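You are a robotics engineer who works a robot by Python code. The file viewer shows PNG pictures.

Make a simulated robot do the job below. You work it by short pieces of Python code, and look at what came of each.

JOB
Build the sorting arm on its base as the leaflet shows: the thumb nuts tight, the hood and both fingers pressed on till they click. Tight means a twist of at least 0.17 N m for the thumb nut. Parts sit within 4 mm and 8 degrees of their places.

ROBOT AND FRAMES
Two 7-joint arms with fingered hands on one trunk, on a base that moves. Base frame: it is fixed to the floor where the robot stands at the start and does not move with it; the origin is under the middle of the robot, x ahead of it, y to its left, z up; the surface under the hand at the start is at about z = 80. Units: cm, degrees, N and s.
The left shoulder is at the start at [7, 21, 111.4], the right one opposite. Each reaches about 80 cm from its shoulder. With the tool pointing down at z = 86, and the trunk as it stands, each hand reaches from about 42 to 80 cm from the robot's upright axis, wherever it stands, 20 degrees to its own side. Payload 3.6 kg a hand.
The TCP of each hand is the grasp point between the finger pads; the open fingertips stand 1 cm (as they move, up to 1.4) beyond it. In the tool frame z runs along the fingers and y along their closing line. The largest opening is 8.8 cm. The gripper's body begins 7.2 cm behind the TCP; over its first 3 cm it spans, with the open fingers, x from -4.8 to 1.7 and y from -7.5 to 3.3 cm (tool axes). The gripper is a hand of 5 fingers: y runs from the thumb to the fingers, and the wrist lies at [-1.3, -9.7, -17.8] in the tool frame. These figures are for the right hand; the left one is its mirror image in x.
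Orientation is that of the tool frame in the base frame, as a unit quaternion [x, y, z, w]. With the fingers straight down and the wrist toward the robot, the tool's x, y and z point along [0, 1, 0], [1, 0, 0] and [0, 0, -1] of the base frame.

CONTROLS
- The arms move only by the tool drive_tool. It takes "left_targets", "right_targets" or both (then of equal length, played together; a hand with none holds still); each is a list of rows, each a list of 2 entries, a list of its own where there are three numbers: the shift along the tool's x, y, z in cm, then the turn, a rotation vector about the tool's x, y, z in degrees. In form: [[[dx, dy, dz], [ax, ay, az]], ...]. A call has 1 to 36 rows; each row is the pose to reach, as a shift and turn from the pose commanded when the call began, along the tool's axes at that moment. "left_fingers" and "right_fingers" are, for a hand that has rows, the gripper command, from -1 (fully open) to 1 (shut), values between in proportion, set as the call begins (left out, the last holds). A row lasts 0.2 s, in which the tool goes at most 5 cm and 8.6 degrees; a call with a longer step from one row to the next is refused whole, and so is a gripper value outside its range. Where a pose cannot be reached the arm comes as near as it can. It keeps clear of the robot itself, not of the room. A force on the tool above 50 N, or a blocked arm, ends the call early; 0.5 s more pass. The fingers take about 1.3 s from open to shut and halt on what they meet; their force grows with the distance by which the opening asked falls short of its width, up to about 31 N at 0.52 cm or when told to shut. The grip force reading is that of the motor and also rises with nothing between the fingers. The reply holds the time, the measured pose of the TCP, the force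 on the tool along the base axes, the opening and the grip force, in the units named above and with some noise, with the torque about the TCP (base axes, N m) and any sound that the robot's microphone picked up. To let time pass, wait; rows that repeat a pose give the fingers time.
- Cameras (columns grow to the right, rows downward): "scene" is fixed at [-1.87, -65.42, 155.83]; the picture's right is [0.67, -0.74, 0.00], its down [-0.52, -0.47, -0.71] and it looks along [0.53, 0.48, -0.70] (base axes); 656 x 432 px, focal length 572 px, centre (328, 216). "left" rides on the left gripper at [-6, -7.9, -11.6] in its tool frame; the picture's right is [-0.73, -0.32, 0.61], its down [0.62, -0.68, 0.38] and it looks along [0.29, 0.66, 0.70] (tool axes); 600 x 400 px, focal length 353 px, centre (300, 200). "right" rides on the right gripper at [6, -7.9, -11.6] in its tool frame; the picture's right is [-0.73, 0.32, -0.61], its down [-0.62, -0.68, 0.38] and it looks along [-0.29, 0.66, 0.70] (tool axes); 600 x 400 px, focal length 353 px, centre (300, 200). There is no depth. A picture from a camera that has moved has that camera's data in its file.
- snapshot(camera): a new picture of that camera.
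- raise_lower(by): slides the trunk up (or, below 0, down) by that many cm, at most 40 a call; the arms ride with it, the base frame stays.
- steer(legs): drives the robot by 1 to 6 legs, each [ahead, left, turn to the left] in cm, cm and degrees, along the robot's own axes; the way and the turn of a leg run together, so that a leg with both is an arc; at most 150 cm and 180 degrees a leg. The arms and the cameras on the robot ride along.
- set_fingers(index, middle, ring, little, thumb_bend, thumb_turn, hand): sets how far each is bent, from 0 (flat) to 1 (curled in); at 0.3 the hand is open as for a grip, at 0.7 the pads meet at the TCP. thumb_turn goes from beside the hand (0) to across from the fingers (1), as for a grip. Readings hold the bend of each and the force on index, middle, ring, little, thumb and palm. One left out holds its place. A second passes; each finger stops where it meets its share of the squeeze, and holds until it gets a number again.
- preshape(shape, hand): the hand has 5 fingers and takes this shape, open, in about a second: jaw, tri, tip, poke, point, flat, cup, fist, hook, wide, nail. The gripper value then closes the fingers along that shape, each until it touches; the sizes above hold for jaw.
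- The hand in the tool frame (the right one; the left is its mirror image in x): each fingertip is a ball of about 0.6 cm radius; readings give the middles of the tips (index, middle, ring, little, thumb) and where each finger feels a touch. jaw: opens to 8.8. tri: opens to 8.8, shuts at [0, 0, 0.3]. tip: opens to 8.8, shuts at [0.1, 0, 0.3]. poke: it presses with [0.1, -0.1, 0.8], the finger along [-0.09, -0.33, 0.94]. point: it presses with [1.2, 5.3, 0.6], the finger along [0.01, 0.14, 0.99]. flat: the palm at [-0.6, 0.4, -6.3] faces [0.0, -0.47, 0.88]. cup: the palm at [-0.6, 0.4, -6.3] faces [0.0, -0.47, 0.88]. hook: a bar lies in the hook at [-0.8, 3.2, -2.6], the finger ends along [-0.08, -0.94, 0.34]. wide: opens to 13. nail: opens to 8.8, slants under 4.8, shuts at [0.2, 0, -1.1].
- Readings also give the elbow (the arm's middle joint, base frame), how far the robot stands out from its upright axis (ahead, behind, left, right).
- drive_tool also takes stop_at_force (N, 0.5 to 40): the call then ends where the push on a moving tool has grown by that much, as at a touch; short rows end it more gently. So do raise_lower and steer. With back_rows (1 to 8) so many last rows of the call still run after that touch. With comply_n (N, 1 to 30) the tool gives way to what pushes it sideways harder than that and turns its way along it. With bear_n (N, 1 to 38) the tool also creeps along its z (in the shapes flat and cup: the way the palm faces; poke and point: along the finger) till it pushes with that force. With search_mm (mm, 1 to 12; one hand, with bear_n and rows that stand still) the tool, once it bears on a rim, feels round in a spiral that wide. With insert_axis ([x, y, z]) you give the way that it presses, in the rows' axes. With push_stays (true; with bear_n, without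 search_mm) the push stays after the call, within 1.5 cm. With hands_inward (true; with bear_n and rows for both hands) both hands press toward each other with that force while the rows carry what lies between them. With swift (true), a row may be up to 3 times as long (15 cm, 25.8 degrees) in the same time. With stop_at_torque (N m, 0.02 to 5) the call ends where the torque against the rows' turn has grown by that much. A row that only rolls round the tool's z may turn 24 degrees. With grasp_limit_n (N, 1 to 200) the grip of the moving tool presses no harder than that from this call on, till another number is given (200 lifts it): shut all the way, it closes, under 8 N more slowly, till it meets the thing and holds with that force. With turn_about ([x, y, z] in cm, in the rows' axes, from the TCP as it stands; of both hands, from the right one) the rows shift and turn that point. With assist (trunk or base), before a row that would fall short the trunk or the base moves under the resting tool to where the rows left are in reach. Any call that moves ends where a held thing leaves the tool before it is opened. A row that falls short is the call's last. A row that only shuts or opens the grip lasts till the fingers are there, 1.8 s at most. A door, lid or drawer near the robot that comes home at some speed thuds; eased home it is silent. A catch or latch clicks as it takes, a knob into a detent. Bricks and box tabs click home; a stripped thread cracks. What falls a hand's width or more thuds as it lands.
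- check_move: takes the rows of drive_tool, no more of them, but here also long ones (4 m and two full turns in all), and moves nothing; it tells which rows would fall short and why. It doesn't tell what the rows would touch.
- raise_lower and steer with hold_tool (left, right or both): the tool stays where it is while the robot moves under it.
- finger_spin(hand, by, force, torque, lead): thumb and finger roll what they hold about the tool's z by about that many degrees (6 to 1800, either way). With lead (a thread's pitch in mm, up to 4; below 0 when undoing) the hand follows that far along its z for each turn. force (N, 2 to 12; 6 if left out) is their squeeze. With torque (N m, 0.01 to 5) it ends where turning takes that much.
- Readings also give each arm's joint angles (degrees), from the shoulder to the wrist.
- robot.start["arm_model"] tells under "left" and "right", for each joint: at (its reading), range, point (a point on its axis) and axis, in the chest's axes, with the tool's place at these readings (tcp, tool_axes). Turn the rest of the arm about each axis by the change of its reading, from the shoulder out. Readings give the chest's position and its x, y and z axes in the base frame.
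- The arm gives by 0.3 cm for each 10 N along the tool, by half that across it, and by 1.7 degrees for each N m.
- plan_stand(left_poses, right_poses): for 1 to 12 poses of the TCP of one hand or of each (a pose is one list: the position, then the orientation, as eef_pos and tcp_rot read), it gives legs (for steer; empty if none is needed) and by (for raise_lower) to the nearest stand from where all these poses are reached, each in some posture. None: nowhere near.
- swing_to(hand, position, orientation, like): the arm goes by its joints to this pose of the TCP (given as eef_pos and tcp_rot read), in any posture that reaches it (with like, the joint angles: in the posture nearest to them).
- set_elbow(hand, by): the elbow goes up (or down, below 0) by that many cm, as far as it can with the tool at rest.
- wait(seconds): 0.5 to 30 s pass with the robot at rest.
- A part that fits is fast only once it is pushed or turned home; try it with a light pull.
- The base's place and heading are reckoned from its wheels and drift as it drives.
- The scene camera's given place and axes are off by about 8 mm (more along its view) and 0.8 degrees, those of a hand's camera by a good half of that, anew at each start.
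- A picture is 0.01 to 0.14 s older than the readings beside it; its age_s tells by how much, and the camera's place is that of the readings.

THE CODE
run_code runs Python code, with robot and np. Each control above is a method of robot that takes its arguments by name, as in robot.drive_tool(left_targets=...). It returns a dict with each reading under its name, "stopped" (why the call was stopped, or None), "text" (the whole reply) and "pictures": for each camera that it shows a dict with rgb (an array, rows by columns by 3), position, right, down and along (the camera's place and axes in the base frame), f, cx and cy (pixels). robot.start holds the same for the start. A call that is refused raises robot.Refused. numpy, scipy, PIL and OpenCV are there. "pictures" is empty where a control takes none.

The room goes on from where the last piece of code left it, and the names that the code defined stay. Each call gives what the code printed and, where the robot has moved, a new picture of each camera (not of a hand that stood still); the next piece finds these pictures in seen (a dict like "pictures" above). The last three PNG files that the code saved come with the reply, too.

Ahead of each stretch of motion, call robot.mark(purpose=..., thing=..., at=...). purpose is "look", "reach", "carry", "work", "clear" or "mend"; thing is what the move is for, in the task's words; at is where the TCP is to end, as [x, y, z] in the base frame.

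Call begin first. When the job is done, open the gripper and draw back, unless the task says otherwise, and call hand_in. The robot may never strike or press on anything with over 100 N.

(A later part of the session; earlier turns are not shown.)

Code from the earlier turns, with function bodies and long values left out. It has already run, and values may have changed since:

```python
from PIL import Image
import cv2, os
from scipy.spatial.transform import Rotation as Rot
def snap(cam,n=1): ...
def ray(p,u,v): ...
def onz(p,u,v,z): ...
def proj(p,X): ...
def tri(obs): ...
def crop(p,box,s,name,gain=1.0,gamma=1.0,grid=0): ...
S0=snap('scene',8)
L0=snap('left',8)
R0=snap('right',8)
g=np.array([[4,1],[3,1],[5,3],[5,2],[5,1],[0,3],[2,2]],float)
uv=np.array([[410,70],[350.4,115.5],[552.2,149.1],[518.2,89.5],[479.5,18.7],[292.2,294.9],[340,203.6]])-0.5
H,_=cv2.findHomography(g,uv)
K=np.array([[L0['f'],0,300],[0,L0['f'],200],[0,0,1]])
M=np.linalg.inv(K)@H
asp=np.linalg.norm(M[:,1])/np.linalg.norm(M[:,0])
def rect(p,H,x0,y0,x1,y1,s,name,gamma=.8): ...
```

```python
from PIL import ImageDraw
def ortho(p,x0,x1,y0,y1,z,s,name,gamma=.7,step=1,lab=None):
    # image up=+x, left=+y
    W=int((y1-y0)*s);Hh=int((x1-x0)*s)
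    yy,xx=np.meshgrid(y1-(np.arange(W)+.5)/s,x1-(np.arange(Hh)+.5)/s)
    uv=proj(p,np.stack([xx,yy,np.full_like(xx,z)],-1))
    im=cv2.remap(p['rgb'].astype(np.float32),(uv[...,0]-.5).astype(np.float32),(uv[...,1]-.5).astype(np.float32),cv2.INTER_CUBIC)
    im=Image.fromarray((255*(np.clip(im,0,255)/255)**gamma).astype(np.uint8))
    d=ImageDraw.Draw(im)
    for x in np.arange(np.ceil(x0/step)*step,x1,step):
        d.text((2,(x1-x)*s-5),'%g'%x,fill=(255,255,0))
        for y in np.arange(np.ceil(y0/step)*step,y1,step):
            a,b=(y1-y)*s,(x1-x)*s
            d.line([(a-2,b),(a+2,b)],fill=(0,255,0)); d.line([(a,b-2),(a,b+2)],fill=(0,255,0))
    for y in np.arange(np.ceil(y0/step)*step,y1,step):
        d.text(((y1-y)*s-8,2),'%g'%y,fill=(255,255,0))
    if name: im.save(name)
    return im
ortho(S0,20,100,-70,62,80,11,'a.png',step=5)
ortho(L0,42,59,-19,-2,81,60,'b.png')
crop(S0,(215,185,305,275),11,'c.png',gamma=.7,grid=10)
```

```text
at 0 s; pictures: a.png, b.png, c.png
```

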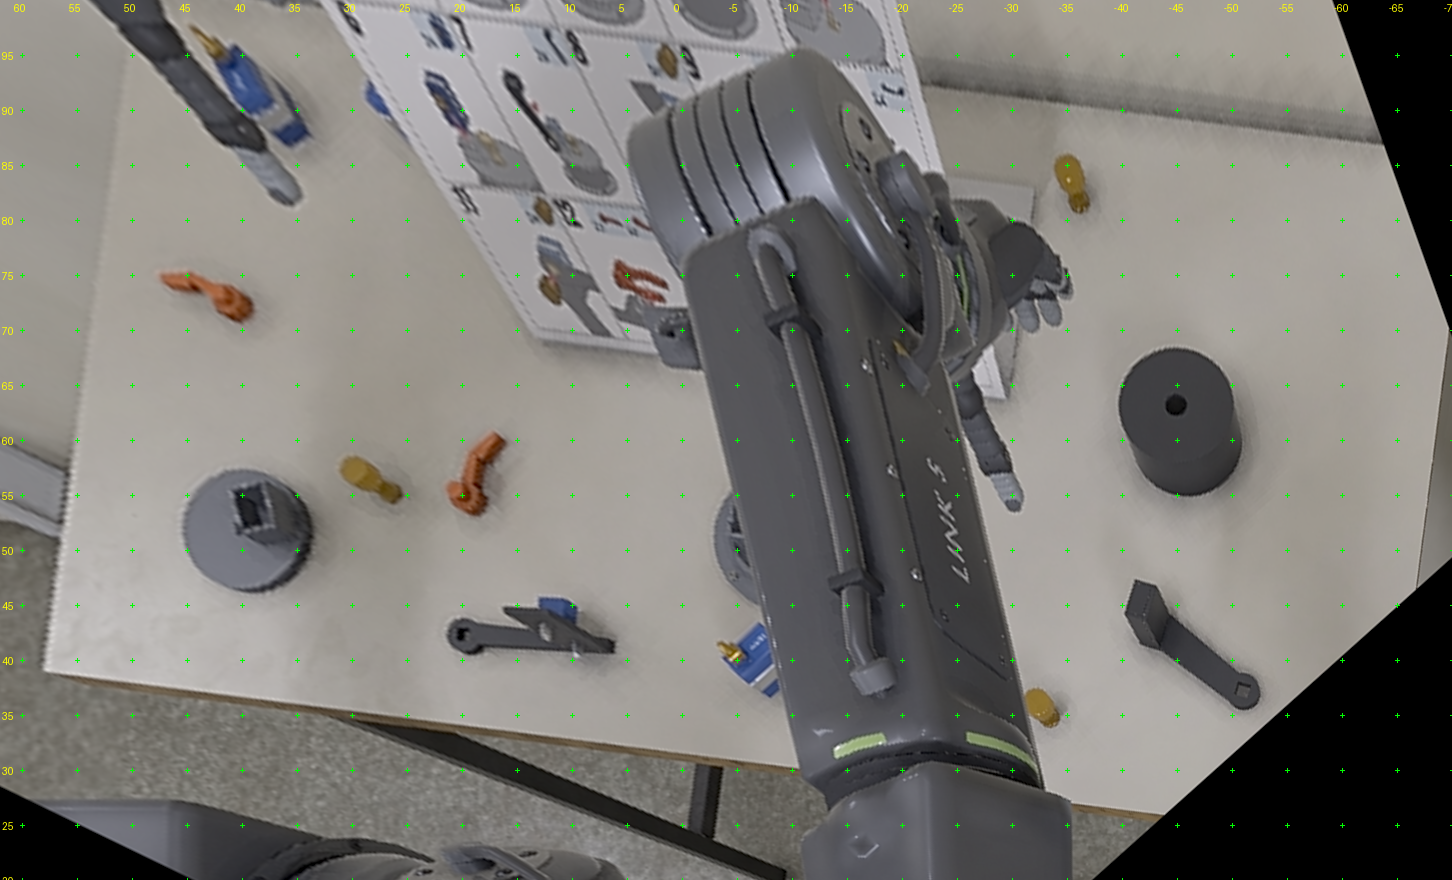

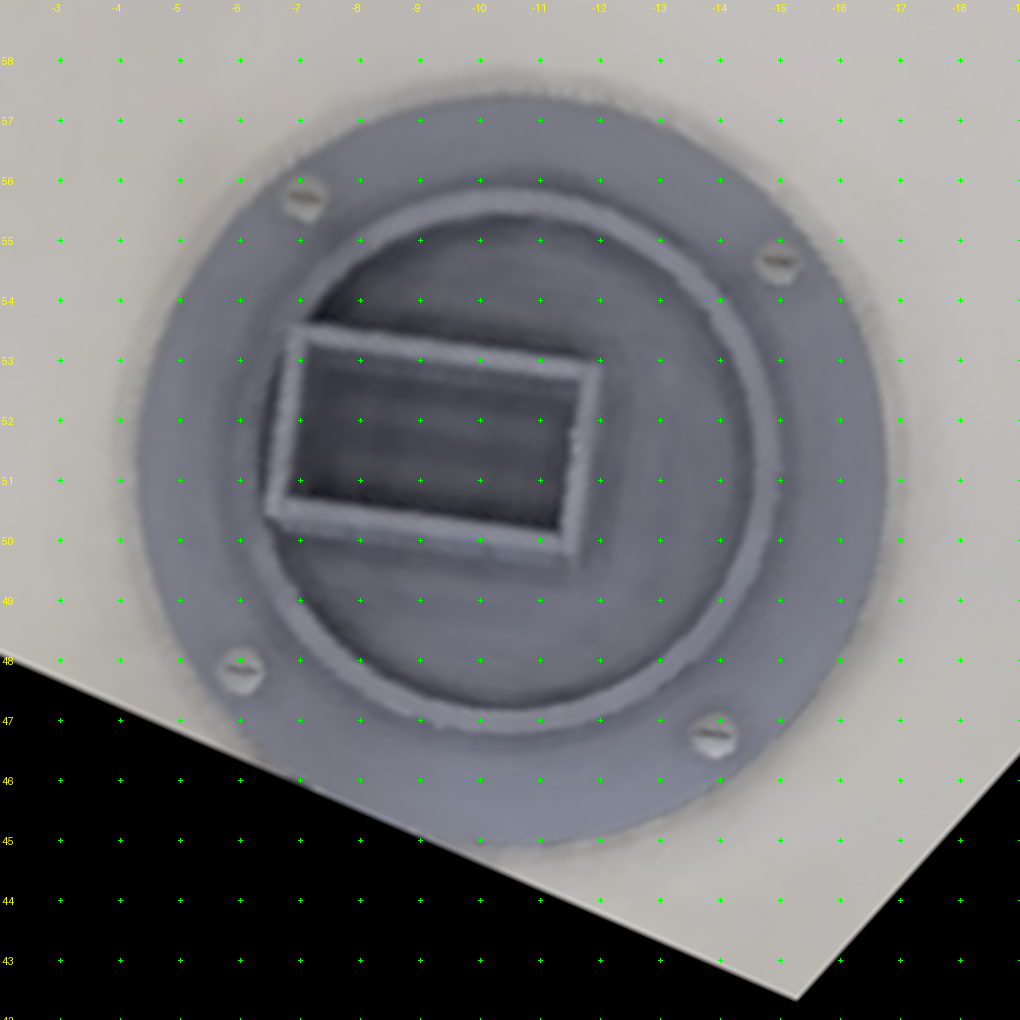

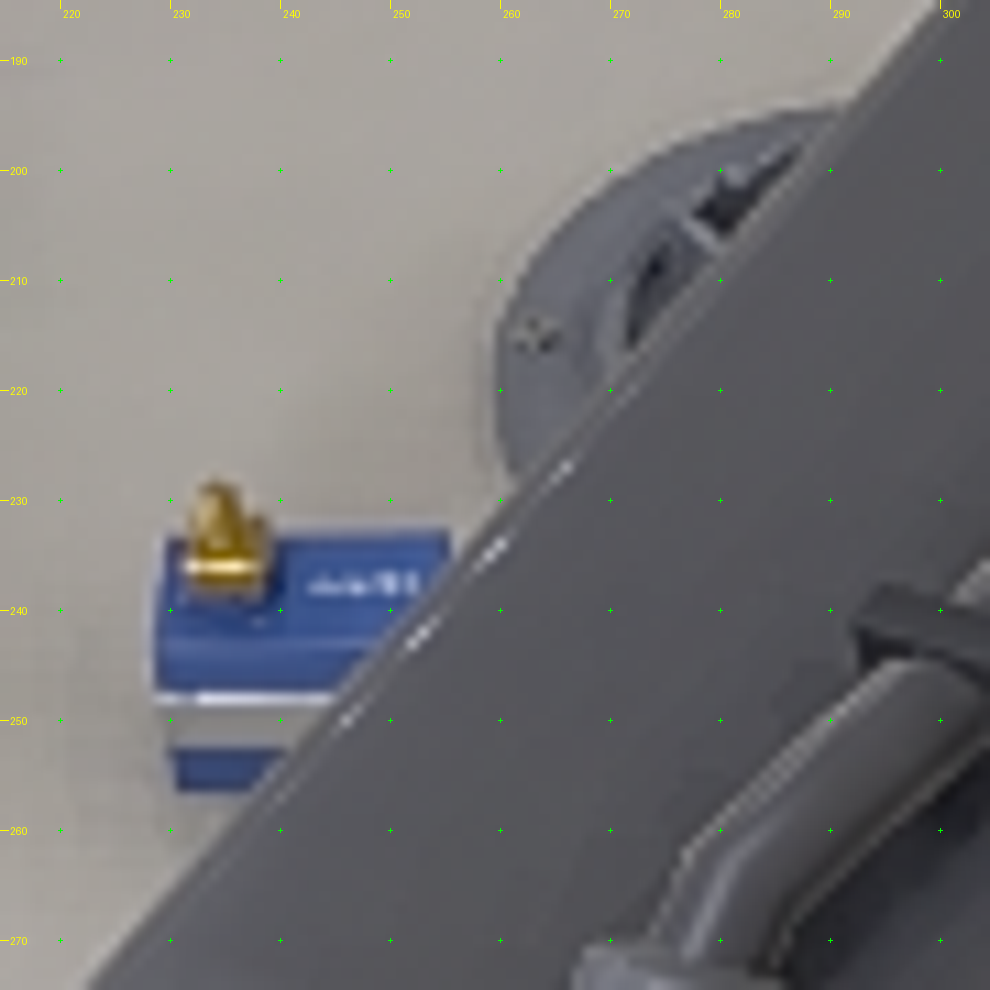

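```python
from scipy.optimize import least_squares
np.set_printoptions(precision=2,suppress=True,linewidth=160)
AM=robot.start['arm_model']
def rod(a,t):
    a=np.array(a)/np.linalg.norm(a); Kx=np.array([[0,-a[2],a[1]],[a[2],0,-a[0]],[-a[1],a[0],0]])
    return np.eye(3)+np.sin(t)*Kx+(1-np.cos(t))*Kx@Kx
def fk(h,q,full=False):
    m=AM[h]; R=np.eye(3); t=np.zeros(3); pts=[];axs=[]
    for i in range(7):
        p=np.array(m['point'][i]); pts.append(R@p+t); axs.append(R@np.array(m['axis'][i]))
        Ri=rod(m['axis'][i],np.radians(q[i]-m['at'][i]))
        t=R@(p-Ri@p)+t; R=R@Ri
    P_=R@np.array(m['tcp'])+t; Rt=R@np.array(m['tool_axes']).T
    return (P_,Rt,np.array(pts),np.array(axs)) if full else (P_,Rt)
def ik(h,p,R,q0,chest=(0.18,-0.2,111.47),yaw=0,it=60,marg=3):
    Rc=rod([0,0,1],np.radians(yaw)); p=Rc.T@(np.array(p)-chest); R=Rc.T@R
    rg=np.array(AM[h]['range']); lo,hi=rg[:,0]+marg,rg[:,1]-marg
    q=np.clip(np.array(q0,float),lo,hi)
    for k in range(it):
        P_,Rt,pts,axs=fk(h,q,True)
        e=np.r_[p-P_,20*Rot.from_matrix(R@Rt.T).as_rotvec()]
        if np.linalg.norm(e)<0.02: break
        J=np.vstack([np.cross(axs,P_-pts).T,20*axs.T])
        free=np.ones(7,bool)
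        for _ in range(3):
            Jf=J*free
            dq=np.degrees(Jf.T@np.linalg.solve(Jf@Jf.T+2*np.eye(6),e))
            bad=((q<=lo+1e-6)&(dq<0))|((q>=hi-1e-6)&(dq>0))
            if not (bad&free).any(): break
            free&=~bad
        dq*=min(1,20/max(1e-9,np.abs(dq).max()))
        q=np.clip(q+dq,lo,hi)
    return q,np.linalg.norm(e),(Rc@pts.T).T+chest
rng=np.random.default_rng(0)
def iks(h,p,R,n=14,**k):
    rg=np.array(AM[h]['range']); out=[]
    for i in range(n):
        q0=rg[:,0]+(rg[:,1]-rg[:,0])*(.1+.8*rng.random(7))
        q,e,pts=ik(h,p,R,q0,**k)
        if e<0.1: out.append((np.minimum(q-rg[:,0],rg[:,1]-q).min(),q,pts[3]))
    out.sort(key=lambda a:-a[0]); return out
def frame(z,y):
    z=np.array(z,float);z/=np.linalg.norm(z);y=np.array(y,float);y-=z*(y@z);y/=np.linalg.norm(y)
    return np.stack([np.cross(y,z),y,z],1)
def hd(a): return np.array([np.cos(np.radians(a)),np.sin(np.radians(a)),0])
ez=np.array([0,0,1.])
def down(a): return frame(-ez,hd(a))
e1=hd(-7.4);e2=hd(82.6)
def show(h,p,R,tag='',**k):
    o=iks(h,p,R,**k)
    print(tag,h,len(o),*( ['m%.0f'%o[0][0],o[0][1].round(),'elb',o[0][2].round()] if o else []))
import time;t0=time.time()
for h in ('left','right'):
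    for a in (-138,-48,42,132): show(h,[38,-9,83],down(a),'pick %d'%a)
    for a in (-7.4,82.6,-97.4,172.6): show(h,[51,-9.5,84],down(a),'place %d'%a)
print(time.time()-t0)
```

```text
pick -138 left 1 m3 [ 114.  -10. -144.   87.    8.   44.   64.] elb [ 35.  14. 122.]
pick -48 left 6 m25 [  90.   15. -111.  119. -138.   56. -104.] elb [ 37.  26. 111.]
pick 42 left 0
pick 132 left 0
place -7 left 2 m20 [ 100.    0. -119.   93.   58.  -61.  101.] elb [ 37.  19. 115.]
place 82 left 0
place -97 left 8 m33 [  87.   10. -104.   71.  121.  -47.  -50.] elb [ 38.  23. 109.]
place 172 left 0
pick -138 right 2 m3 [ 111.    5. -137.   98.  -49.   78.   24.] elb [ 36. -22. 121.]
pick -48 right 2 m3 [ 115.    5. -135.  127. -105.   78.  -12.] elb [ 36. -22. 123.]
pick 42 right 7 m7 [ 54.  55. -76. 137.  41. -64.  42.] elb [ 24. -45. 100.]
pick 132 right 5 m5 [ 113.   27. -142.  107.  -25.   44.   74.] elb [ 34. -34. 120.]
place -7 right 7 m15 [ 103.   30. -124.  114.   48.  -66.  108.] elb [ 34. -34. 116.]
place 82 right 5 m5 [ 112.   29. -142.   94.  -19.   27.  105.] elb [ 33. -34. 120.]
place -97 right 0
place 172 right 0
5.947126388549805
at 0 s; pictures: none, as the robot has not moved
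```

```python
def best(h,p,R,n=8,**k):
    o=iks(h,p,R,n=n,**k); return '%3.0f'%o[0][0] if o else '  -'
for dz in (10,18,26):
    ch=(0.18,-0.2,111.47+dz)
    for h in ('left','right'):
        print(dz,h,'pick',[best(h,[38,-9,83],down(a),chest=ch) for a in (-138,-48,42,132)],'place',[best(h,[51,-9.5,84],down(a),chest=ch) for a in (-7.4,82.6,-97.4,172.6)])
```

```text
10 left pick ['  3', ' 14', '  -', '  -'] place [' 10', '  -', ' 13', '  -']
10 right pick ['  4', '  4', ' 18', ' 21'] place [' 14', ' 35', '  3', '  -']
18 left pick ['  3', ' 30', '  -', '  -'] place [' 14', '  -', ' 22', '  -']
18 right pick ['  3', '  4', ' 32', ' 25'] place [' 10', ' 45', '  3', '  -']
26 left pick ['  7', ' 21', '  -', '  -'] place [' 15', '  -', '  -', '  -']
26 right pick ['  -', '  4', ' 39', ' 29'] place [' 25', ' 43', '  -', '  -']
at 0 s; pictures: none, as the robot has not moved
```

```python
def rodb(a,t):
    a=np.array(a)/np.linalg.norm(a); Kx=np.array([[0,-a[2],a[1]],[a[2],0,-a[0]],[-a[1],a[0],0]])
    return np.eye(3)+np.sin(t)[:,None,None]*Kx+(1-np.cos(t))[:,None,None]*(Kx@Kx)
def fkb(h,Q):
    m=AM[h];N=len(Q);R=np.tile(np.eye(3),(N,1,1));t=np.zeros((N,3));pts=[];axs=[]
    for i in range(7):
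        p=np.array(m['point'][i]); pts.append(R@p+t); axs.append(R@np.array(m['axis'][i]))
        Ri=rodb(m['axis'][i],np.radians(Q[:,i]-m['at'][i]))
        t=np.einsum('nij,nj->ni',R,p-Ri@p)+t; R=R@Ri
    return R@np.array(m['tcp'])+t,R@np.array(m['tool_axes']).T,np.stack(pts,1),np.stack(axs,1)
def ikb(h,p,R,n=60,chest=(0.18,-0.2,111.47),yaw=0,it=45,Q0=None):
    Rc=rod([0,0,1],np.radians(yaw)); p=Rc.T@(np.array(p,float)-chest); R=Rc.T@R
    rg=np.array(AM[h]['range']); lo,hi=rg[:,0]+2,rg[:,1]-2
    Q=lo+(hi-lo)*(.05+.9*rng.random((n,7))) if Q0 is None else np.array(Q0,float).reshape(-1,7).copy()
    for k in range(it):
        P_,Rt,pts,axs=fkb(h,Q)
        e=np.concatenate([p-P_,20*Rot.from_matrix(R@Rt.transpose(0,2,1)).as_rotvec()],1)
        J=np.concatenate([np.cross(axs,P_[:,None]-pts),20*axs],2).transpose(0,2,1)
        free=np.ones(Q.shape,bool)
        push=(np.exp(-(Q-lo)/12)-np.exp(-(hi-Q)/12))*(0.3 if (k<it-8 and Q0 is None) else 0)
        for _ in range(2):
            Jf=J*free[:,None,:]
            A=Jf@Jf.transpose(0,2,1)+1.0*np.eye(6)
            pf=push*free
            dq=np.degrees(np.einsum('nji,nj->ni',Jf,np.linalg.solve(A,(e-np.einsum('nij,nj->ni',Jf,pf))[...,None])[...,0])+pf)
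            free&=~(((Q<=lo+1e-6)&(dq<0))|((Q>=hi-1e-6)&(dq>0)))
        dq*=np.minimum(1,25/np.maximum(1e-9,np.abs(dq).max(1)))[:,None]
        Q=np.clip(Q+dq,lo,hi)
    ok=np.linalg.norm(e,axis=1)<0.15
    mg=np.minimum(Q-rg[:,0],rg[:,1]-Q).min(1)
    idx=[i for i in np.argsort(-mg) if ok[i]]
    return [(mg[i],Q[i],(Rc@pts[i].T).T+chest) for i in idx]
def best(h,p,R,**k):
    o=ikb(h,p,R,**k); return '%3.0f'%o[0][0] if o else '  -'
angs=list(range(-180,180,20))
print(' '*22,' '.join('%3d'%abs(a) for a in angs))
t0=time.time()
for dz in (0,10,20):
    ch=(0.18,-0.2,111.47+dz)
    for h in ('left','right'):
        for nm,p in (('pick ',[38,-9,83]),('place',[51,-9.5,84])):
            print('%2d %-5s %s        '%(dz,h,nm),' '.join(best(h,p,down(a),chest=ch,n=40) for a in angs))
print(time.time()-t0)
```

```text
180 160 140 120 100  80  60  40  20   0  20  40  60  80 100 120 140 160
 0 left  pick            4  14  27  35  37  32  27  24  18  12   5   -   -   -   -   -   -   -
 0 left  place           -   -   2  19  32  37  37  34  27  18  11   4   -   -   -   -   -   -
 0 right pick            8   5   4   5   7   8   8   7   7   4   4   6  12  18  26  31  21  14
 0 right place           -   -   -   -   -   4   8  11  14  19  30  34  40  35  31  17   5   -
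10 left  pick            4  14  27  35  40  42  36  23  14   8   4   -   -   -   -   -   -   -
10 left  place           -   -   -  18  29  34  36  33  26  17  10   3   -   -   -   -   -   -
10 right pick           11   7   6   5   6   6   5   3   3   5  16  18  23  29  36  34  26  17
10 right place           -   -   -   -   2   4   7   9  14  19  34  42  41  43  34  20   7   -
20 left  pick            -  11  22  31  36  39  40  28  18  12   5   -   -   -   -   -   -   -
20 left  place           -   -   -   -  16  26  29  29  26  19  11   2   -   -   -   -   -   -
20 right pick           11   7   5   4   4   4   3   8  15  20  25  35  39  45  45  37  28  18
20 right place           -   -   -   -   2   4   7  11  16  26  36  51  52  47  35  17   -   -
15.492263317108154
at 0 s; pictures: none, as the robot has not moved
```

```python
ST={k:v for k,v in robot.start.items() if k not in('pictures','arm_model','text')}
def pose(h,s=None):
    s=s or ST
    return np.array(s[h+'_eef_pos'],float),Rot.from_quat(s[h+'_tcp_rot']).as_matrix()
def overlay(p,box,s,name,pts=(),segs=(),balls=(),gamma=.7,grid=0):
    im=crop(p,box,s,None,gamma=gamma,grid=grid); d=ImageDraw.Draw(im)
    T=lambda X:(proj(p,X)-[box[0],box[1]])*s
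    for X in pts:
        a,b=T(X); d.line([(a-5,b),(a+5,b)],fill=(255,0,0)); d.line([(a,b-5),(a,b+5)],fill=(255,0,0))
    for sg in segs:
        d.line([tuple(x) for x in T(np.array(sg))],fill=(255,0,255))
    for X,r in balls:
        X=np.array(X);v=X-p['position'];v/=np.linalg.norm(v);a=np.cross(v,[0.3,.1,1]);a/=np.linalg.norm(a);b=np.cross(v,a)
        t=np.linspace(0,2*np.pi,40)[:,None]
        d.line([tuple(x) for x in T(X+r*(a*np.cos(t)+b*np.sin(t)))],fill=(255,0,0))
    if name: im.save(name)
    return im
for h,p,box,nm in (('left',L0,(190,130,400,400),'a.png'),('right',R0,(190,130,400,400),'b.png')):
    t,R=pose(h)
    overlay(p,box,4,nm,balls=[(t+R@np.array(x),.6) for x in ST[h+'_fingertips']])
    print(R.T@(p['position']-t),R.T@p['right'],R.T@p['down'],R.T@p['along'])
```

```text
[ -5.93  -7.89 -11.61] [-0.73 -0.32  0.61] [ 0.62 -0.68  0.39] [0.29 0.66 0.7 ]
[  6.07  -7.88 -11.69] [-0.72  0.32 -0.61] [-0.63 -0.68  0.38] [-0.29  0.66  0.7 ]
at 0 s; pictures: a.png, b.png
```

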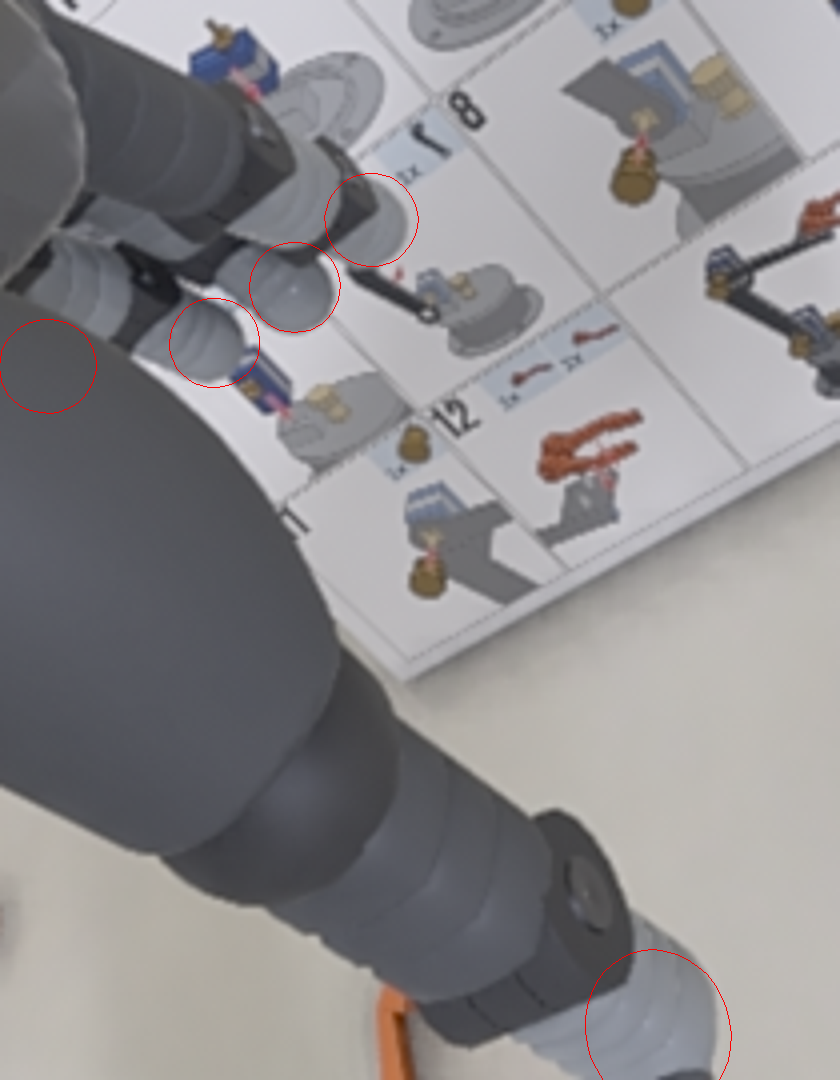

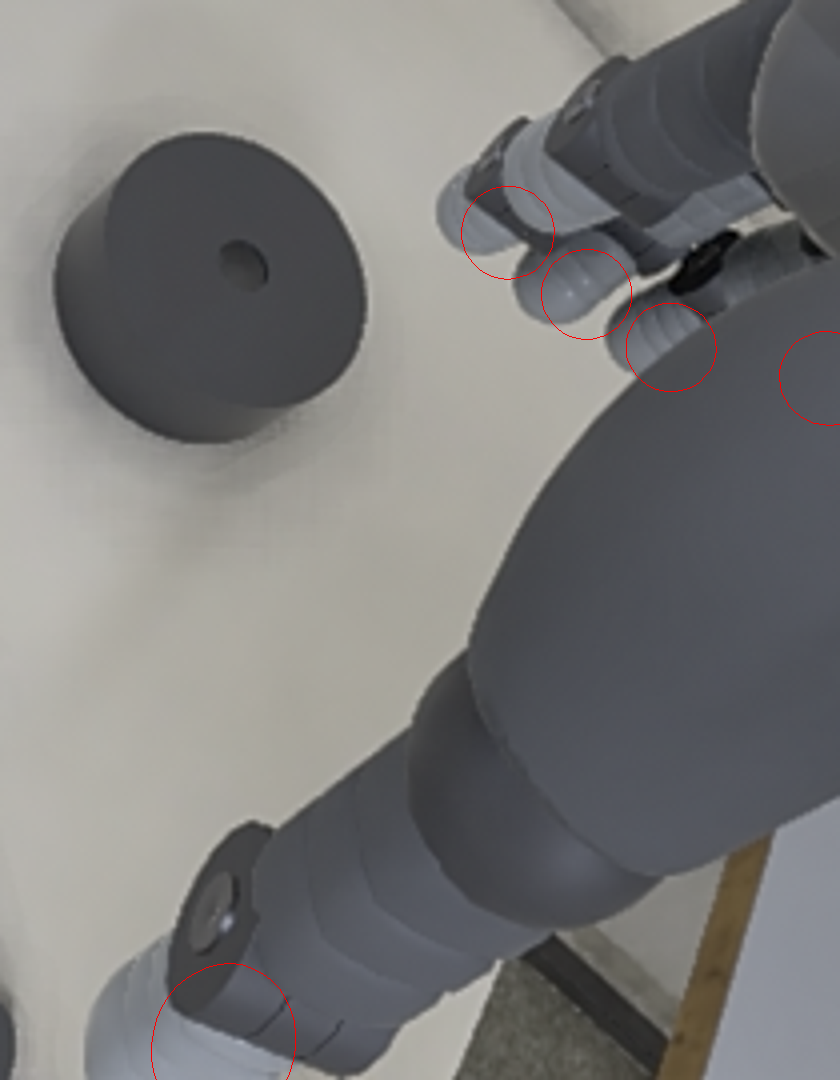

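```python
def crop(p,box,s,name,gain=1.0,gamma=1.0,grid=0):
    a=np.clip(255*(np.clip(p['rgb']*gain,0,255)/255.)**gamma,0,255).astype(np.uint8)
    box=tuple(int(b) for b in box)
    im=Image.fromarray(a).crop(box)
    im=im.resize((int(im.width*s),int(im.height*s)),Image.BICUBIC)
    if grid:
        d=ImageDraw.Draw(im)
        for u in range((box[0]//grid+1)*grid,box[2],grid):
            x=(u-box[0])*s; d.line([(x,0),(x,8)],fill=(255,255,0)); d.text((x+2,8),str(u),fill=(255,255,0))
            for v in range((box[1]//grid+1)*grid,box[3],grid):
                y=(v-box[1])*s; d.line([(x-1,y),(x+1,y)],fill=(0,255,0)); d.line([(x,y-1),(x,y+1)],fill=(0,255,0))
        for v in range((box[1]//grid+1)*grid,box[3],grid):
            y=(v-box[1])*s; d.line([(0,y),(8,y)],fill=(255,255,0)); d.text((10,y-5),str(v),fill=(255,255,0))
    if name: im.save(name)
    return im
def upd(r,quiet=False,hands=('left','right')):
    for k,v in r.items():
        if k not in ('pictures','text'): ST[k]=v
    if not quiet:
        std=('left_','right_','time','trunk travel','robot x','stands out','chest ')
        extra=[l for l in r['text'].split('\n') if not l.startswith(std)]
        print('t',r.get('time'),'stop',r.get('stopped'),extra)
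        for h in hands:
            print(' ',h,r[h+'_eef_pos'],'F',r[h+'_force'],'T',r[h+'_torque'],'w',r[h+'_gripper_width'],'ff',r[h+'_finger forces'],'q',np.round(r[h+'_joint angles']).astype(int).tolist())
    return r
def path(p0,R0_,wps,vmax=3.5,wmax=7.5,n=None,ease=True):
    # wps: list of (p,R); smooth path through them, returns list of (p,R)
    Ps=[np.array(p0,float)]+[np.array(w[0],float) for w in wps]; Rs=[R0_]+[w[1] for w in wps]
    cost=[max(np.linalg.norm(Ps[i+1]-Ps[i])/vmax,np.degrees(Rot.from_matrix(Rs[i].T@Rs[i+1]).magnitude())/wmax,1e-3) for i in range(len(wps))]
    cum=np.r_[0,np.cumsum(cost)]
    N=n or max(1,int(np.ceil(cum[-1]+(1.0 if ease and cum[-1]>2 else 0))))
    w=np.ones(N)
    if ease and N>3: w[0]=w[-1]=.5
    ss=np.cumsum(w)/w.sum()*cum[-1]; out=[]
    for s in ss:
        i=min(np.searchsorted(cum,s-1e-9)-1,len(cost)-1); i=max(i,0); f=(s-cum[i])/cost[i]
        out.append((Ps[i]+f*(Ps[i+1]-Ps[i]),Rs[i]@Rot.from_rotvec(f*Rot.from_matrix(Rs[i].T@Rs[i+1]).as_rotvec()).as_matrix()))
    return out
def torows(p0,R0_,pl):
    return [[(R0_.T@(p-p0)).round(3).tolist(),np.degrees(Rot.from_matrix(R0_.T@R).as_rotvec()).round(3).tolist()] for p,R in pl]
def mkrows(h,wps,**k):
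    p0,R0_=pose(h); return torows(p0,R0_,path(p0,R0_,wps,**k))
def go(h,wps,fingers=None,vmax=3.5,wmax=7.5,n=None,hold=0,quiet=False,ease=True,**kw):
    rows=mkrows(h,wps,vmax=vmax,wmax=wmax,n=n,ease=ease); rows+=[rows[-1]]*hold
    a={h+'_targets':rows}
    if fingers is not None: a[h+'_fingers']=fingers
    return upd(robot.drive_tool(**a,**kw),quiet,(h,))
def go2(wl,wr,fl=None,fr=None,vmax=3.5,wmax=7.5,**kw):
    n=max(len(mkrows('left',wl,vmax=vmax,wmax=wmax)),len(mkrows('right',wr,vmax=vmax,wmax=wmax)))
    a=dict(left_targets=mkrows('left',wl,n=n,vmax=vmax,wmax=wmax),right_targets=mkrows('right',wr,n=n,vmax=vmax,wmax=wmax))
    if fl is not None:a['left_fingers']=fl
    if fr is not None:a['right_fingers']=fr
    return upd(robot.drive_tool(**a,**kw))
def chk(h,wps,**k):
    r=robot.check_move(**{h+'_targets':mkrows(h,wps,**k)}); print('check',h,r['text'])
quat=lambda R:Rot.from_matrix(R).as_quat().tolist()
for u,v in ((230,233.8),(256,233.5),(229.2,243.7)): print(onz(S0,u,v,83.6))
print(onz(S0,231,257,80), onz(S0,234.7,229,85.2))
for o in ikb('left',[38,-8,92],down(-138),n=80)[:6]: print(o[0].round(),o[1].round(),o[2][3])
print(robot.check_move(left_targets=mkrows('left',[([38,-8,92],down(-138))]))['text'])
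```

```text
[38.17 -6.53 83.6 ]
[41.26 -9.86 83.6 ]
[36.52 -8.21 83.6 ]
[36.53 -8.02 80.  ] [38.58 -7.57 85.2 ]
23.0 [ 105.   10. -112.   92.  -36.   58.  101.] [ 36.83  23.94 118.47]
23.0 [ 105.   11. -111.   92.  -37.   58.  102.] [ 36.88  24.03 118.24]
23.0 [ 104.   11. -111.   92.  -37.   58.  102.] [ 36.89  24.06 118.16]
22.0 [ 104.   11. -110.   92.  -38.   59.  103.] [ 36.93  24.15 117.92]
22.0 [ 103.   11. -109.   92.  -39.   59.  103.] [ 36.99  24.27 117.58]
22.0 [ 103.   11. -109.   92.  -40.   59.  103.] [ 37.01  24.3  117.49]
left hand would fall short: row 12, 13, 14, 15, 16, 17, 18, 19, 20 (row 12: joint 7 at its end (1 is at the shoulder); short by 1.1 cm and 6.0 degrees; another posture of the arm reaches the last pose; with assist the robot looks for a place from which the rows are in reach)
left fingertips at the last pose, as now bent (base frame): [[33.9, -10.9, 91.8], [34.8, -12.0, 91.7], [35.7, -13.1, 92.0], [36.7, -13.9, 93.6], [41.6, -4.7, 91.9]]
at 0 s; pictures: scene
```

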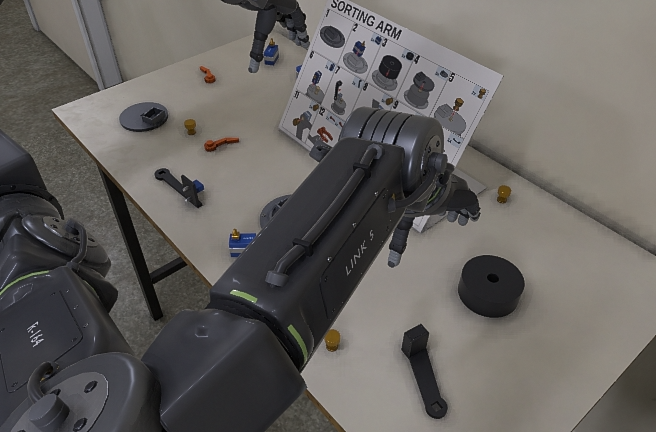

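```python
def track(h,q,pl,chest=None,yaw=0,every=4):
    chest=chest if chest is not None else ST['chest position']
    rg=np.array(AM[h]['range'])
    for i,(p,R) in enumerate(pl):
        o=ikb(h,p,R,Q0=q,chest=np.array(chest),yaw=yaw,it=12)
        if not o: print(i,'FAIL',np.round(q)); return None
        q=o[0][1]
        if i%every==0 or i==len(pl)-1: print(i,'m%.0f'%o[0][0],q.round(),'elb',o[0][2][3].round())
    return q
pl=path([38.9,-9,91],down(-137),[([38.9,-9,83],down(-137)),([38.9,-9,88],down(-137)),([51.3,-9.3,88],down(-7.4)),([51.3,-9.3,84],down(-7.4))])
track('left',[105,10,-112,92,144,-58,-79],pl)
track('left',[105,10,-112,92,-36,58,101],pl)
```

```text
0 m21 [ 102.    8. -113.   88.  143.  -56.  -80.] elb [ 37.  23. 117.]
4 m22 [ 101.    8. -115.   89.  142.  -52.  -77.] elb [ 37.  23. 116.]
8 m22 [ 109.   10. -124.   96.  142.  -30.  -53.] elb [ 36.  24. 120.]
12 m8 [ 122.    1. -139.  102.  148.   -7.  -26.] elb [ 34.  20. 126.]
14 FAIL [ 125.   -3. -143.  103.  152.   -2.  -20.]
0 m25 [ 102.    8. -113.   88.  -37.   56.  100.] elb [ 37.  23. 117.]
4 m29 [ 101.    8. -115.   89.  -38.   52.  103.] elb [ 37.  23. 116.]
8 m23 [ 109.   10. -124.   96.  -38.   30.  127.] elb [ 36.  24. 120.]
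12 m8 [ 122.    1. -139.  102.  -32.    7.  154.] elb [ 34.  20. 126.]
16 m2 [ 128.   -9. -145.  103.   48.  -11.  107.] elb [ 32.  14. 128.]
20 m2 [ 129.  -17. -145.   98.   75.  -25.  111.] elb [ 31.  11. 128.]
23 m2 [ 121.  -19. -145.   92.   74.  -34.  117.] elb [ 33.  10. 124.]
at 0 s; pictures: none, as the robot has not moved
```

```python
robot.mark(purpose='reach',thing='first servo',at=[38.9,-9.0,93])
upd(robot.preshape(shape='tri',hand='left'),hands=('left',))
print(ST['left_fingertips'],ST['left_bend'])
r=upd(robot.swing_to(hand='left',position=[38.9,-9.0,93],orientation=quat(down(-137)),like=[90,18,-100,88,135,-60,-85]))
print(ST['chest position'],ST['left_elbow'])
PICS={'S0':S0,'L0':L0,'R0':R0}
L0['cam']='left';R0['cam']='right';S0['cam']='scene'
for p in (L0,R0,S0): p['st']={k:v for k,v in robot.start.items() if k not in('pictures','arm_model','text')}; p['stand']=0
STAND=0
def take(cam,name,n=4):
    ps=[robot.snapshot(camera=cam)['pictures'][cam] for i in range(n)]
    p=dict(ps[-1]); p['rgb']=np.mean([q['rgb'].astype(float) for q in ps],0)
    for k in ('position','right','down','along'): p[k]=np.mean([q[k] for q in ps],0)
    p['cam']=cam;p['st']=dict(ST);p['stand']=STAND;PICS[name]=p
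    if n>1: p['spread']=np.std([q['position'] for q in ps],0)
    return p
L1=take('left','L1');print(L1['spread'])
```

```text
t 0.9 stop None []
  left [50.32, -10.09, 113.51] F [0.7, -0.2, -0.9] T [0.02, 0.04, -0.02] w 8.66 ff [0.0, 0.1, 0.0, 0.0, 0.0, 0.1] q [128, 2, -100, 82, -87, 81, -100]
[[-0.72, 4.89, 0.26], [0.71, 5.0, 0.3], [2.04, -0.56, -4.18], [3.04, -0.84, -4.66], [0.03, -4.99, 0.08]] [0.31, 0.3, 0.92, 0.92, 0.3, 0.97]
t 5.7 stop None []
  left [38.83, -9.08, 92.93] F [0.8, 0.8, 0.4] T [-0.01, 0.01, 0.0] w 8.66 ff [0.0, 0.0, 0.0, 0.0, 0.0, 0.0] q [97, 12, -100, 90, 131, -66, -70]
  right [38.87, -43.55, 108.16] F [-0.5, 0.2, -0.2] T [0.06, 0.02, -0.02] w 8.74 ff [0.0, 0.0, 0.0, 0.0, 0.1, 0.0] q [40, 120, -28, 119, 108, -56, 15]
[0.24, -0.21, 111.61] [37.6, 24.18, 114.95]
[0. 0. 0.]
at 6 s; pictures: scene, left
```

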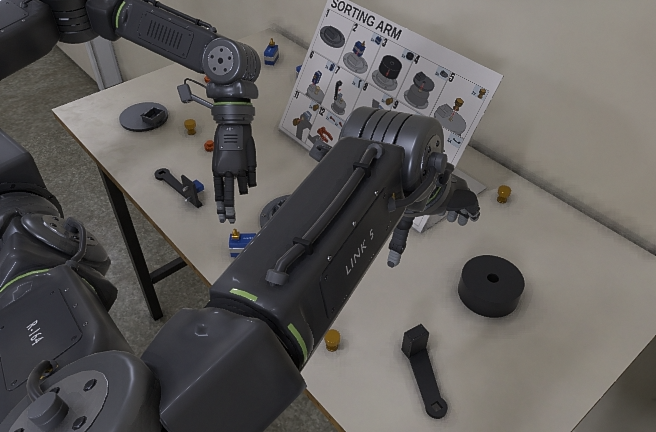

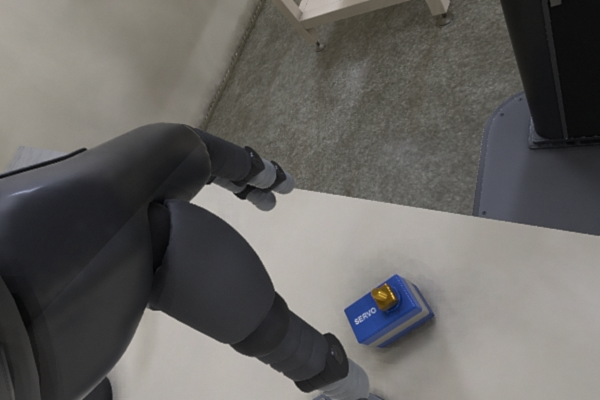

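```python
S1=take('scene','S1',6)
crop(L1,(335,262,445,360),11,'a.png',gamma=.7,grid=10)
t,R=pose('left')
overlay(S1,(195,150,285,265),10,'b.png',balls=[(t+R@np.array(x),.6) for x in ST['left_fingertips']],grid=10)
t,R=pose('right')
overlay(S1,(375,190,495,280),10,'c.png',balls=[(t+R@np.array(x),.6) for x in ST['right_fingertips']],grid=10)
```

```text
at 6 s; pictures: a.png, b.png, c.png
```

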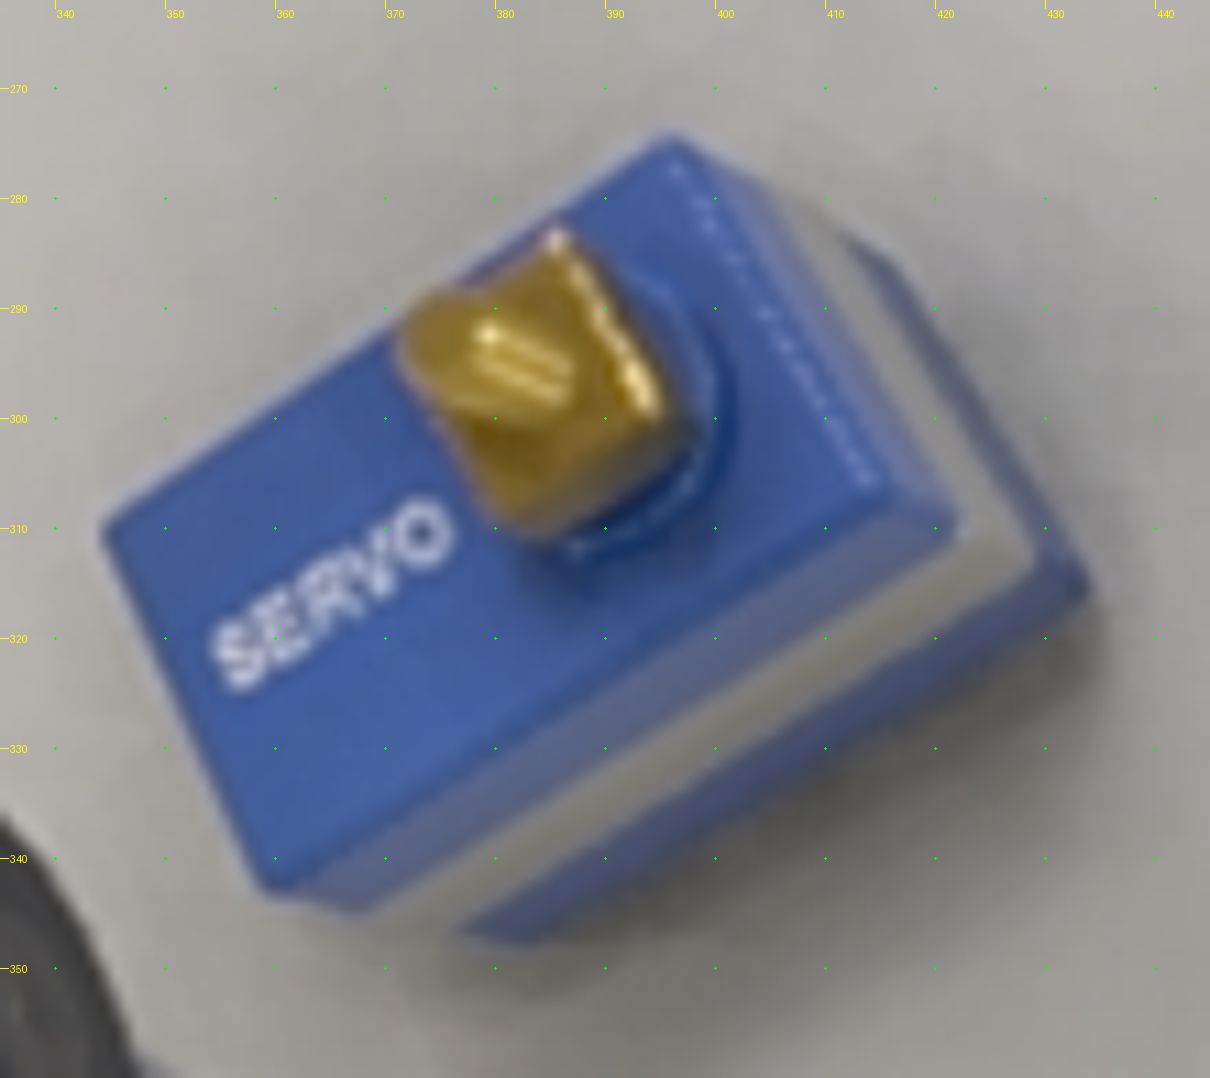

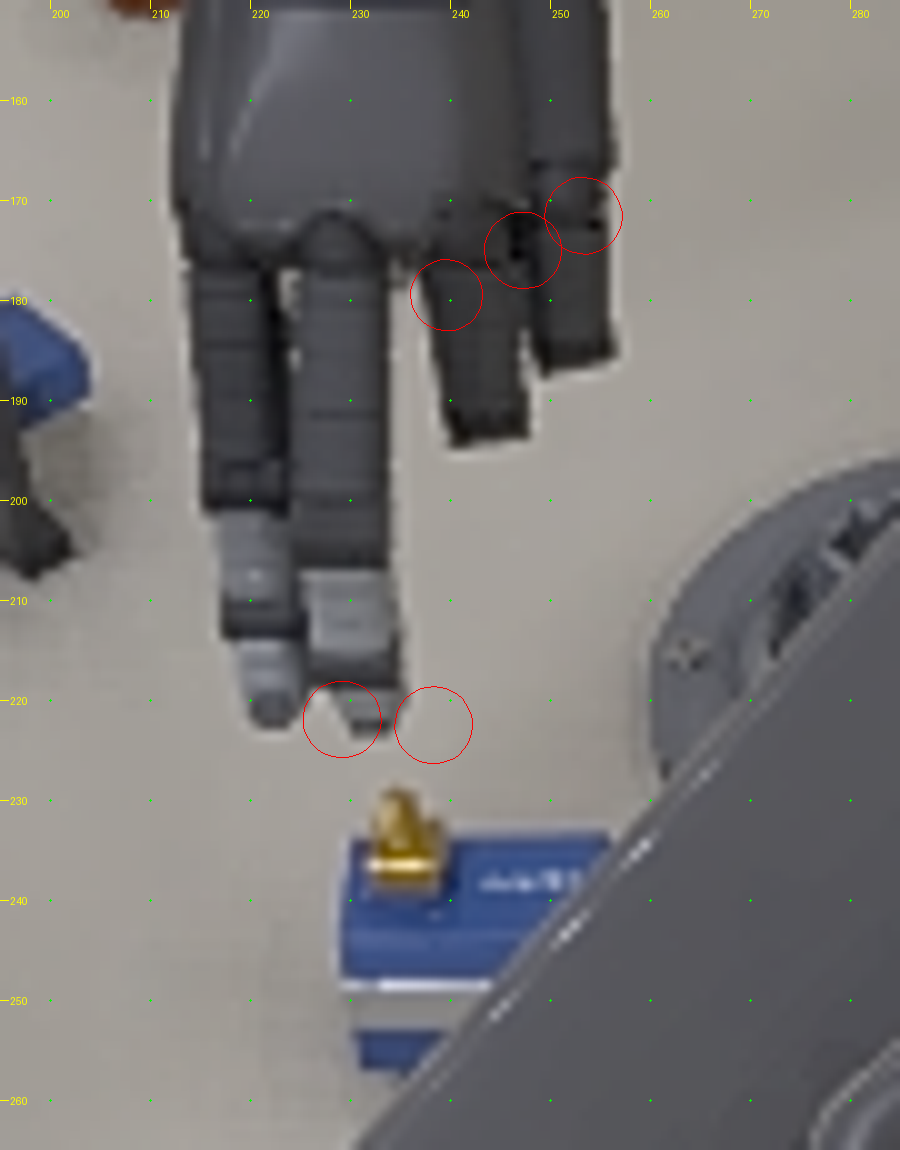

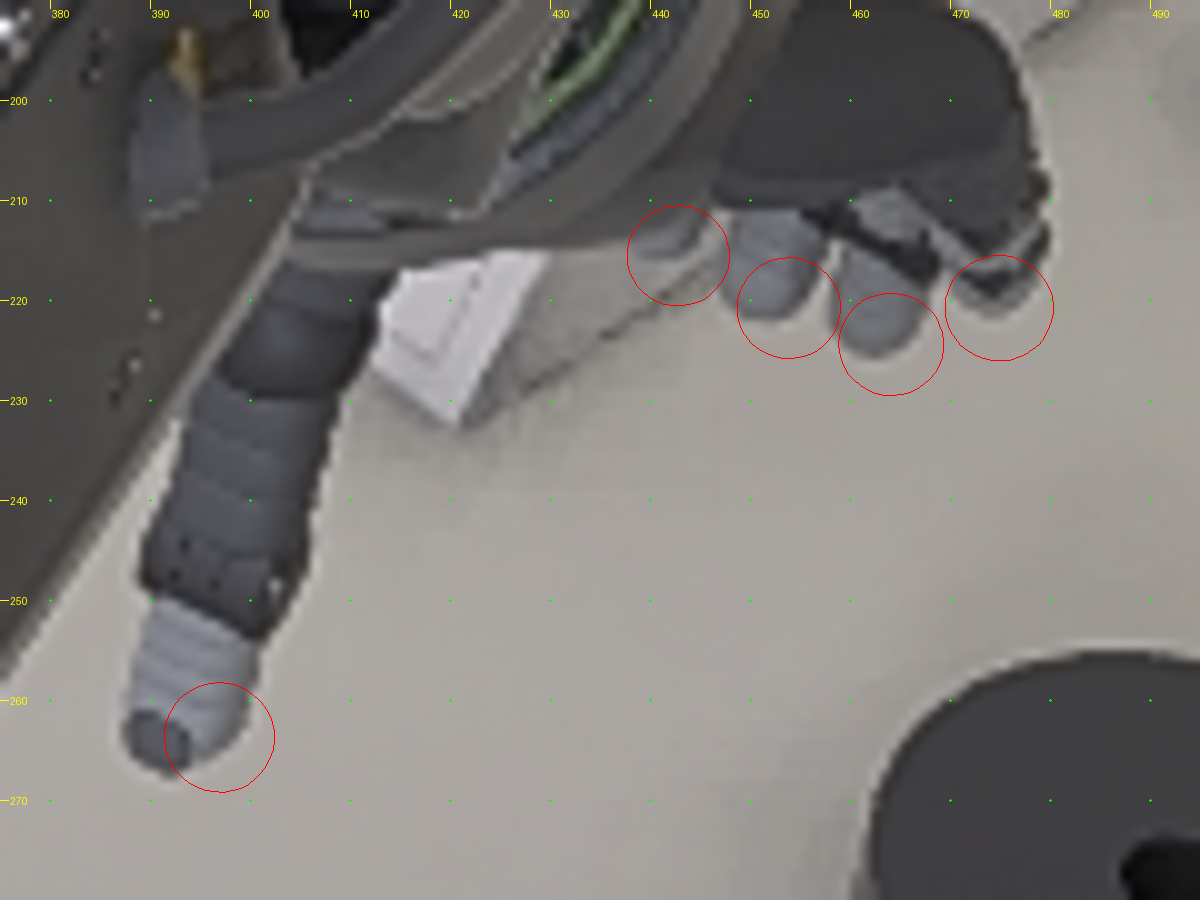

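```python
class BA:
    def __init__(s): s.v={};s.pr={};s.obs=[]
    def par(s,n,v,sig=None):
        s.v[n]=np.atleast_1d(np.array(v,float)).copy(); s.pr[n]=(s.v[n].copy(),np.ones_like(s.v[n])*(sig if sig is not None else 1e3))
    def cam(s,pn,v=None):
        v=v or s.v; p=PICS[pn]; c=v['c_'+p['cam']]
        Rc=np.stack([p['right'],p['down'],p['along']],1); u_,_,vt=np.linalg.svd(Rc); Rc=u_@vt
        o=np.array(p['position'])+Rc@c[:3]; Rc=Rc@Rot.from_rotvec(np.radians(c[3:6])).as_matrix()
        if p['cam']!='scene' and p['stand']:
            Rs,ts=s.stand(p['stand'],v); o=Rs@o+ts; Rc=Rs@Rc
        return dict(p,position=o,right=Rc[:,0],down=Rc[:,1],along=Rc[:,2])
    def stand(s,k,v=None):
        v=v or s.v
        if not k: return np.eye(3),np.zeros(3)
        d=v['stand%d'%k]; Rs=rod([0,0,1],np.radians(d[2])); c=np.array([50.,-10,0])
        return Rs,c-Rs@c+[d[0],d[1],0]
    def add(s,pn,f,uv,sig=.5,tag=''): s.obs.append((pn,f,np.array(uv,float),sig,tag))
    def res(s,v,obs):
        cams={};out=[]
        for pn,f,uv,sig,tag in obs:
            if pn is None: out.append(np.ravel((f(v)-uv)/sig)); continue
            if pn not in cams: cams[pn]=s.cam(pn,v)
            q=proj(cams[pn],f(v))
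            if q.ndim==2:   # curve: distance of the clicked points to the polyline
                a=q[:-1];d=q[1:]-a;uv2=uv.reshape(-1,2)
                t=np.clip(((uv2[:,None]-a)*d).sum(-1)/((d*d).sum(-1)+1e-12),0,1)
                e=uv2[:,None]-(a+t[...,None]*d);i=np.linalg.norm(e,axis=-1).argmin(1);ee=e[np.arange(len(uv2)),i]
                out.append((d[i,0]*ee[:,1]-d[i,1]*ee[:,0])/np.linalg.norm(d[i],axis=1)/sig)
            else: out.append((q-uv)/sig)
        return out
    def solve(s,free=None,obs=None,show=True,thr=1.5):
        names=list(free or s.v); obs=obs or s.obs
        def un(x):
            v=dict(s.v);i=0
            for n in names: k=len(s.v[n]);v[n]=x[i:i+k];i+=k
            return v
        F=lambda x:(lambda v:np.concatenate(s.res(v,obs)+[(v[n]-s.pr[n][0])/s.pr[n][1] for n in names]))(un(x))
        r=least_squares(F,np.concatenate([s.v[n] for n in names]),loss='soft_l1',f_scale=2,max_nfev=30)
        s.v=un(r.x); sd=np.sqrt(np.diag(np.linalg.pinv(r.jac.T@r.jac)));i=0;s.sd={}
        for n in names:
            k=len(s.v[n]);s.sd[n]=sd[i:i+k];i+=k
            if show is True or (show and n in show): print(n,s.v[n],'+-',s.sd[n])
        rr=s.res(s.v,obs); print('rms',np.sqrt(np.mean(np.concatenate(rr)**2)).round(2),[(o[0],o[4],(e*o[3]).round(1).tolist()) for o,e in zip(obs,rr) if np.abs(e).max()>thr*1.5])
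B=BA()
B.par('c_left',np.zeros(6),np.array([.3,.3,.3,.3,.3,.3]));B.par('c_right',np.zeros(6),np.array([.3,.3,.3,.3,.3,.3]));B.par('c_scene',np.zeros(6),np.array([.5,.5,1.,.5,.5,.5]))
def sheet(items,name,gamma=.7,cols=3):
    ims=[]
    for p,(u,v),r,s in items:
        im=crop(p,(int(u)-r,int(v)-r,int(u)+r,int(v)+r),s,None,gamma=gamma,grid=10 if r>12 else 5); ims.append(im)
    w=max(i.width for i in ims)+4;rows=(len(ims)+cols-1)//cols
    out=Image.new('RGB',(w*cols,w*rows))
    for k,i in enumerate(ims): out.paste(i,((k%cols)*w,(k//cols)*w))
    out.save(name)
scr=[proj(L0,[x,y,81]) for x,y in ((55.7,-7.07),(54.65,-14.97),(46.77,-13.9),(47.83,-6.02))];print(scr)
sheet([(L0,s_,10,16) for s_ in scr]+[(L0,(563,149),10,16),(L0,(292,300),10,16),(R0,(155,112),10,16),(S1,(420,232),10,16),(S1,(280,128),10,16),(S1,(263,215),10,16),(L0,(552,149),10,16),(R0,(153,102),10,16)],'a.png',cols=4)
sheet([(L1,(275,190),30,10),(R0,(325,195),32,10)],'b.png',cols=2)
```

```text
[array([433.94, 313.11]), array([499.15, 283.76]), array([545.68, 358.1 ]), array([468.3 , 385.12])]
at 6 s; pictures: a.png, b.png
```

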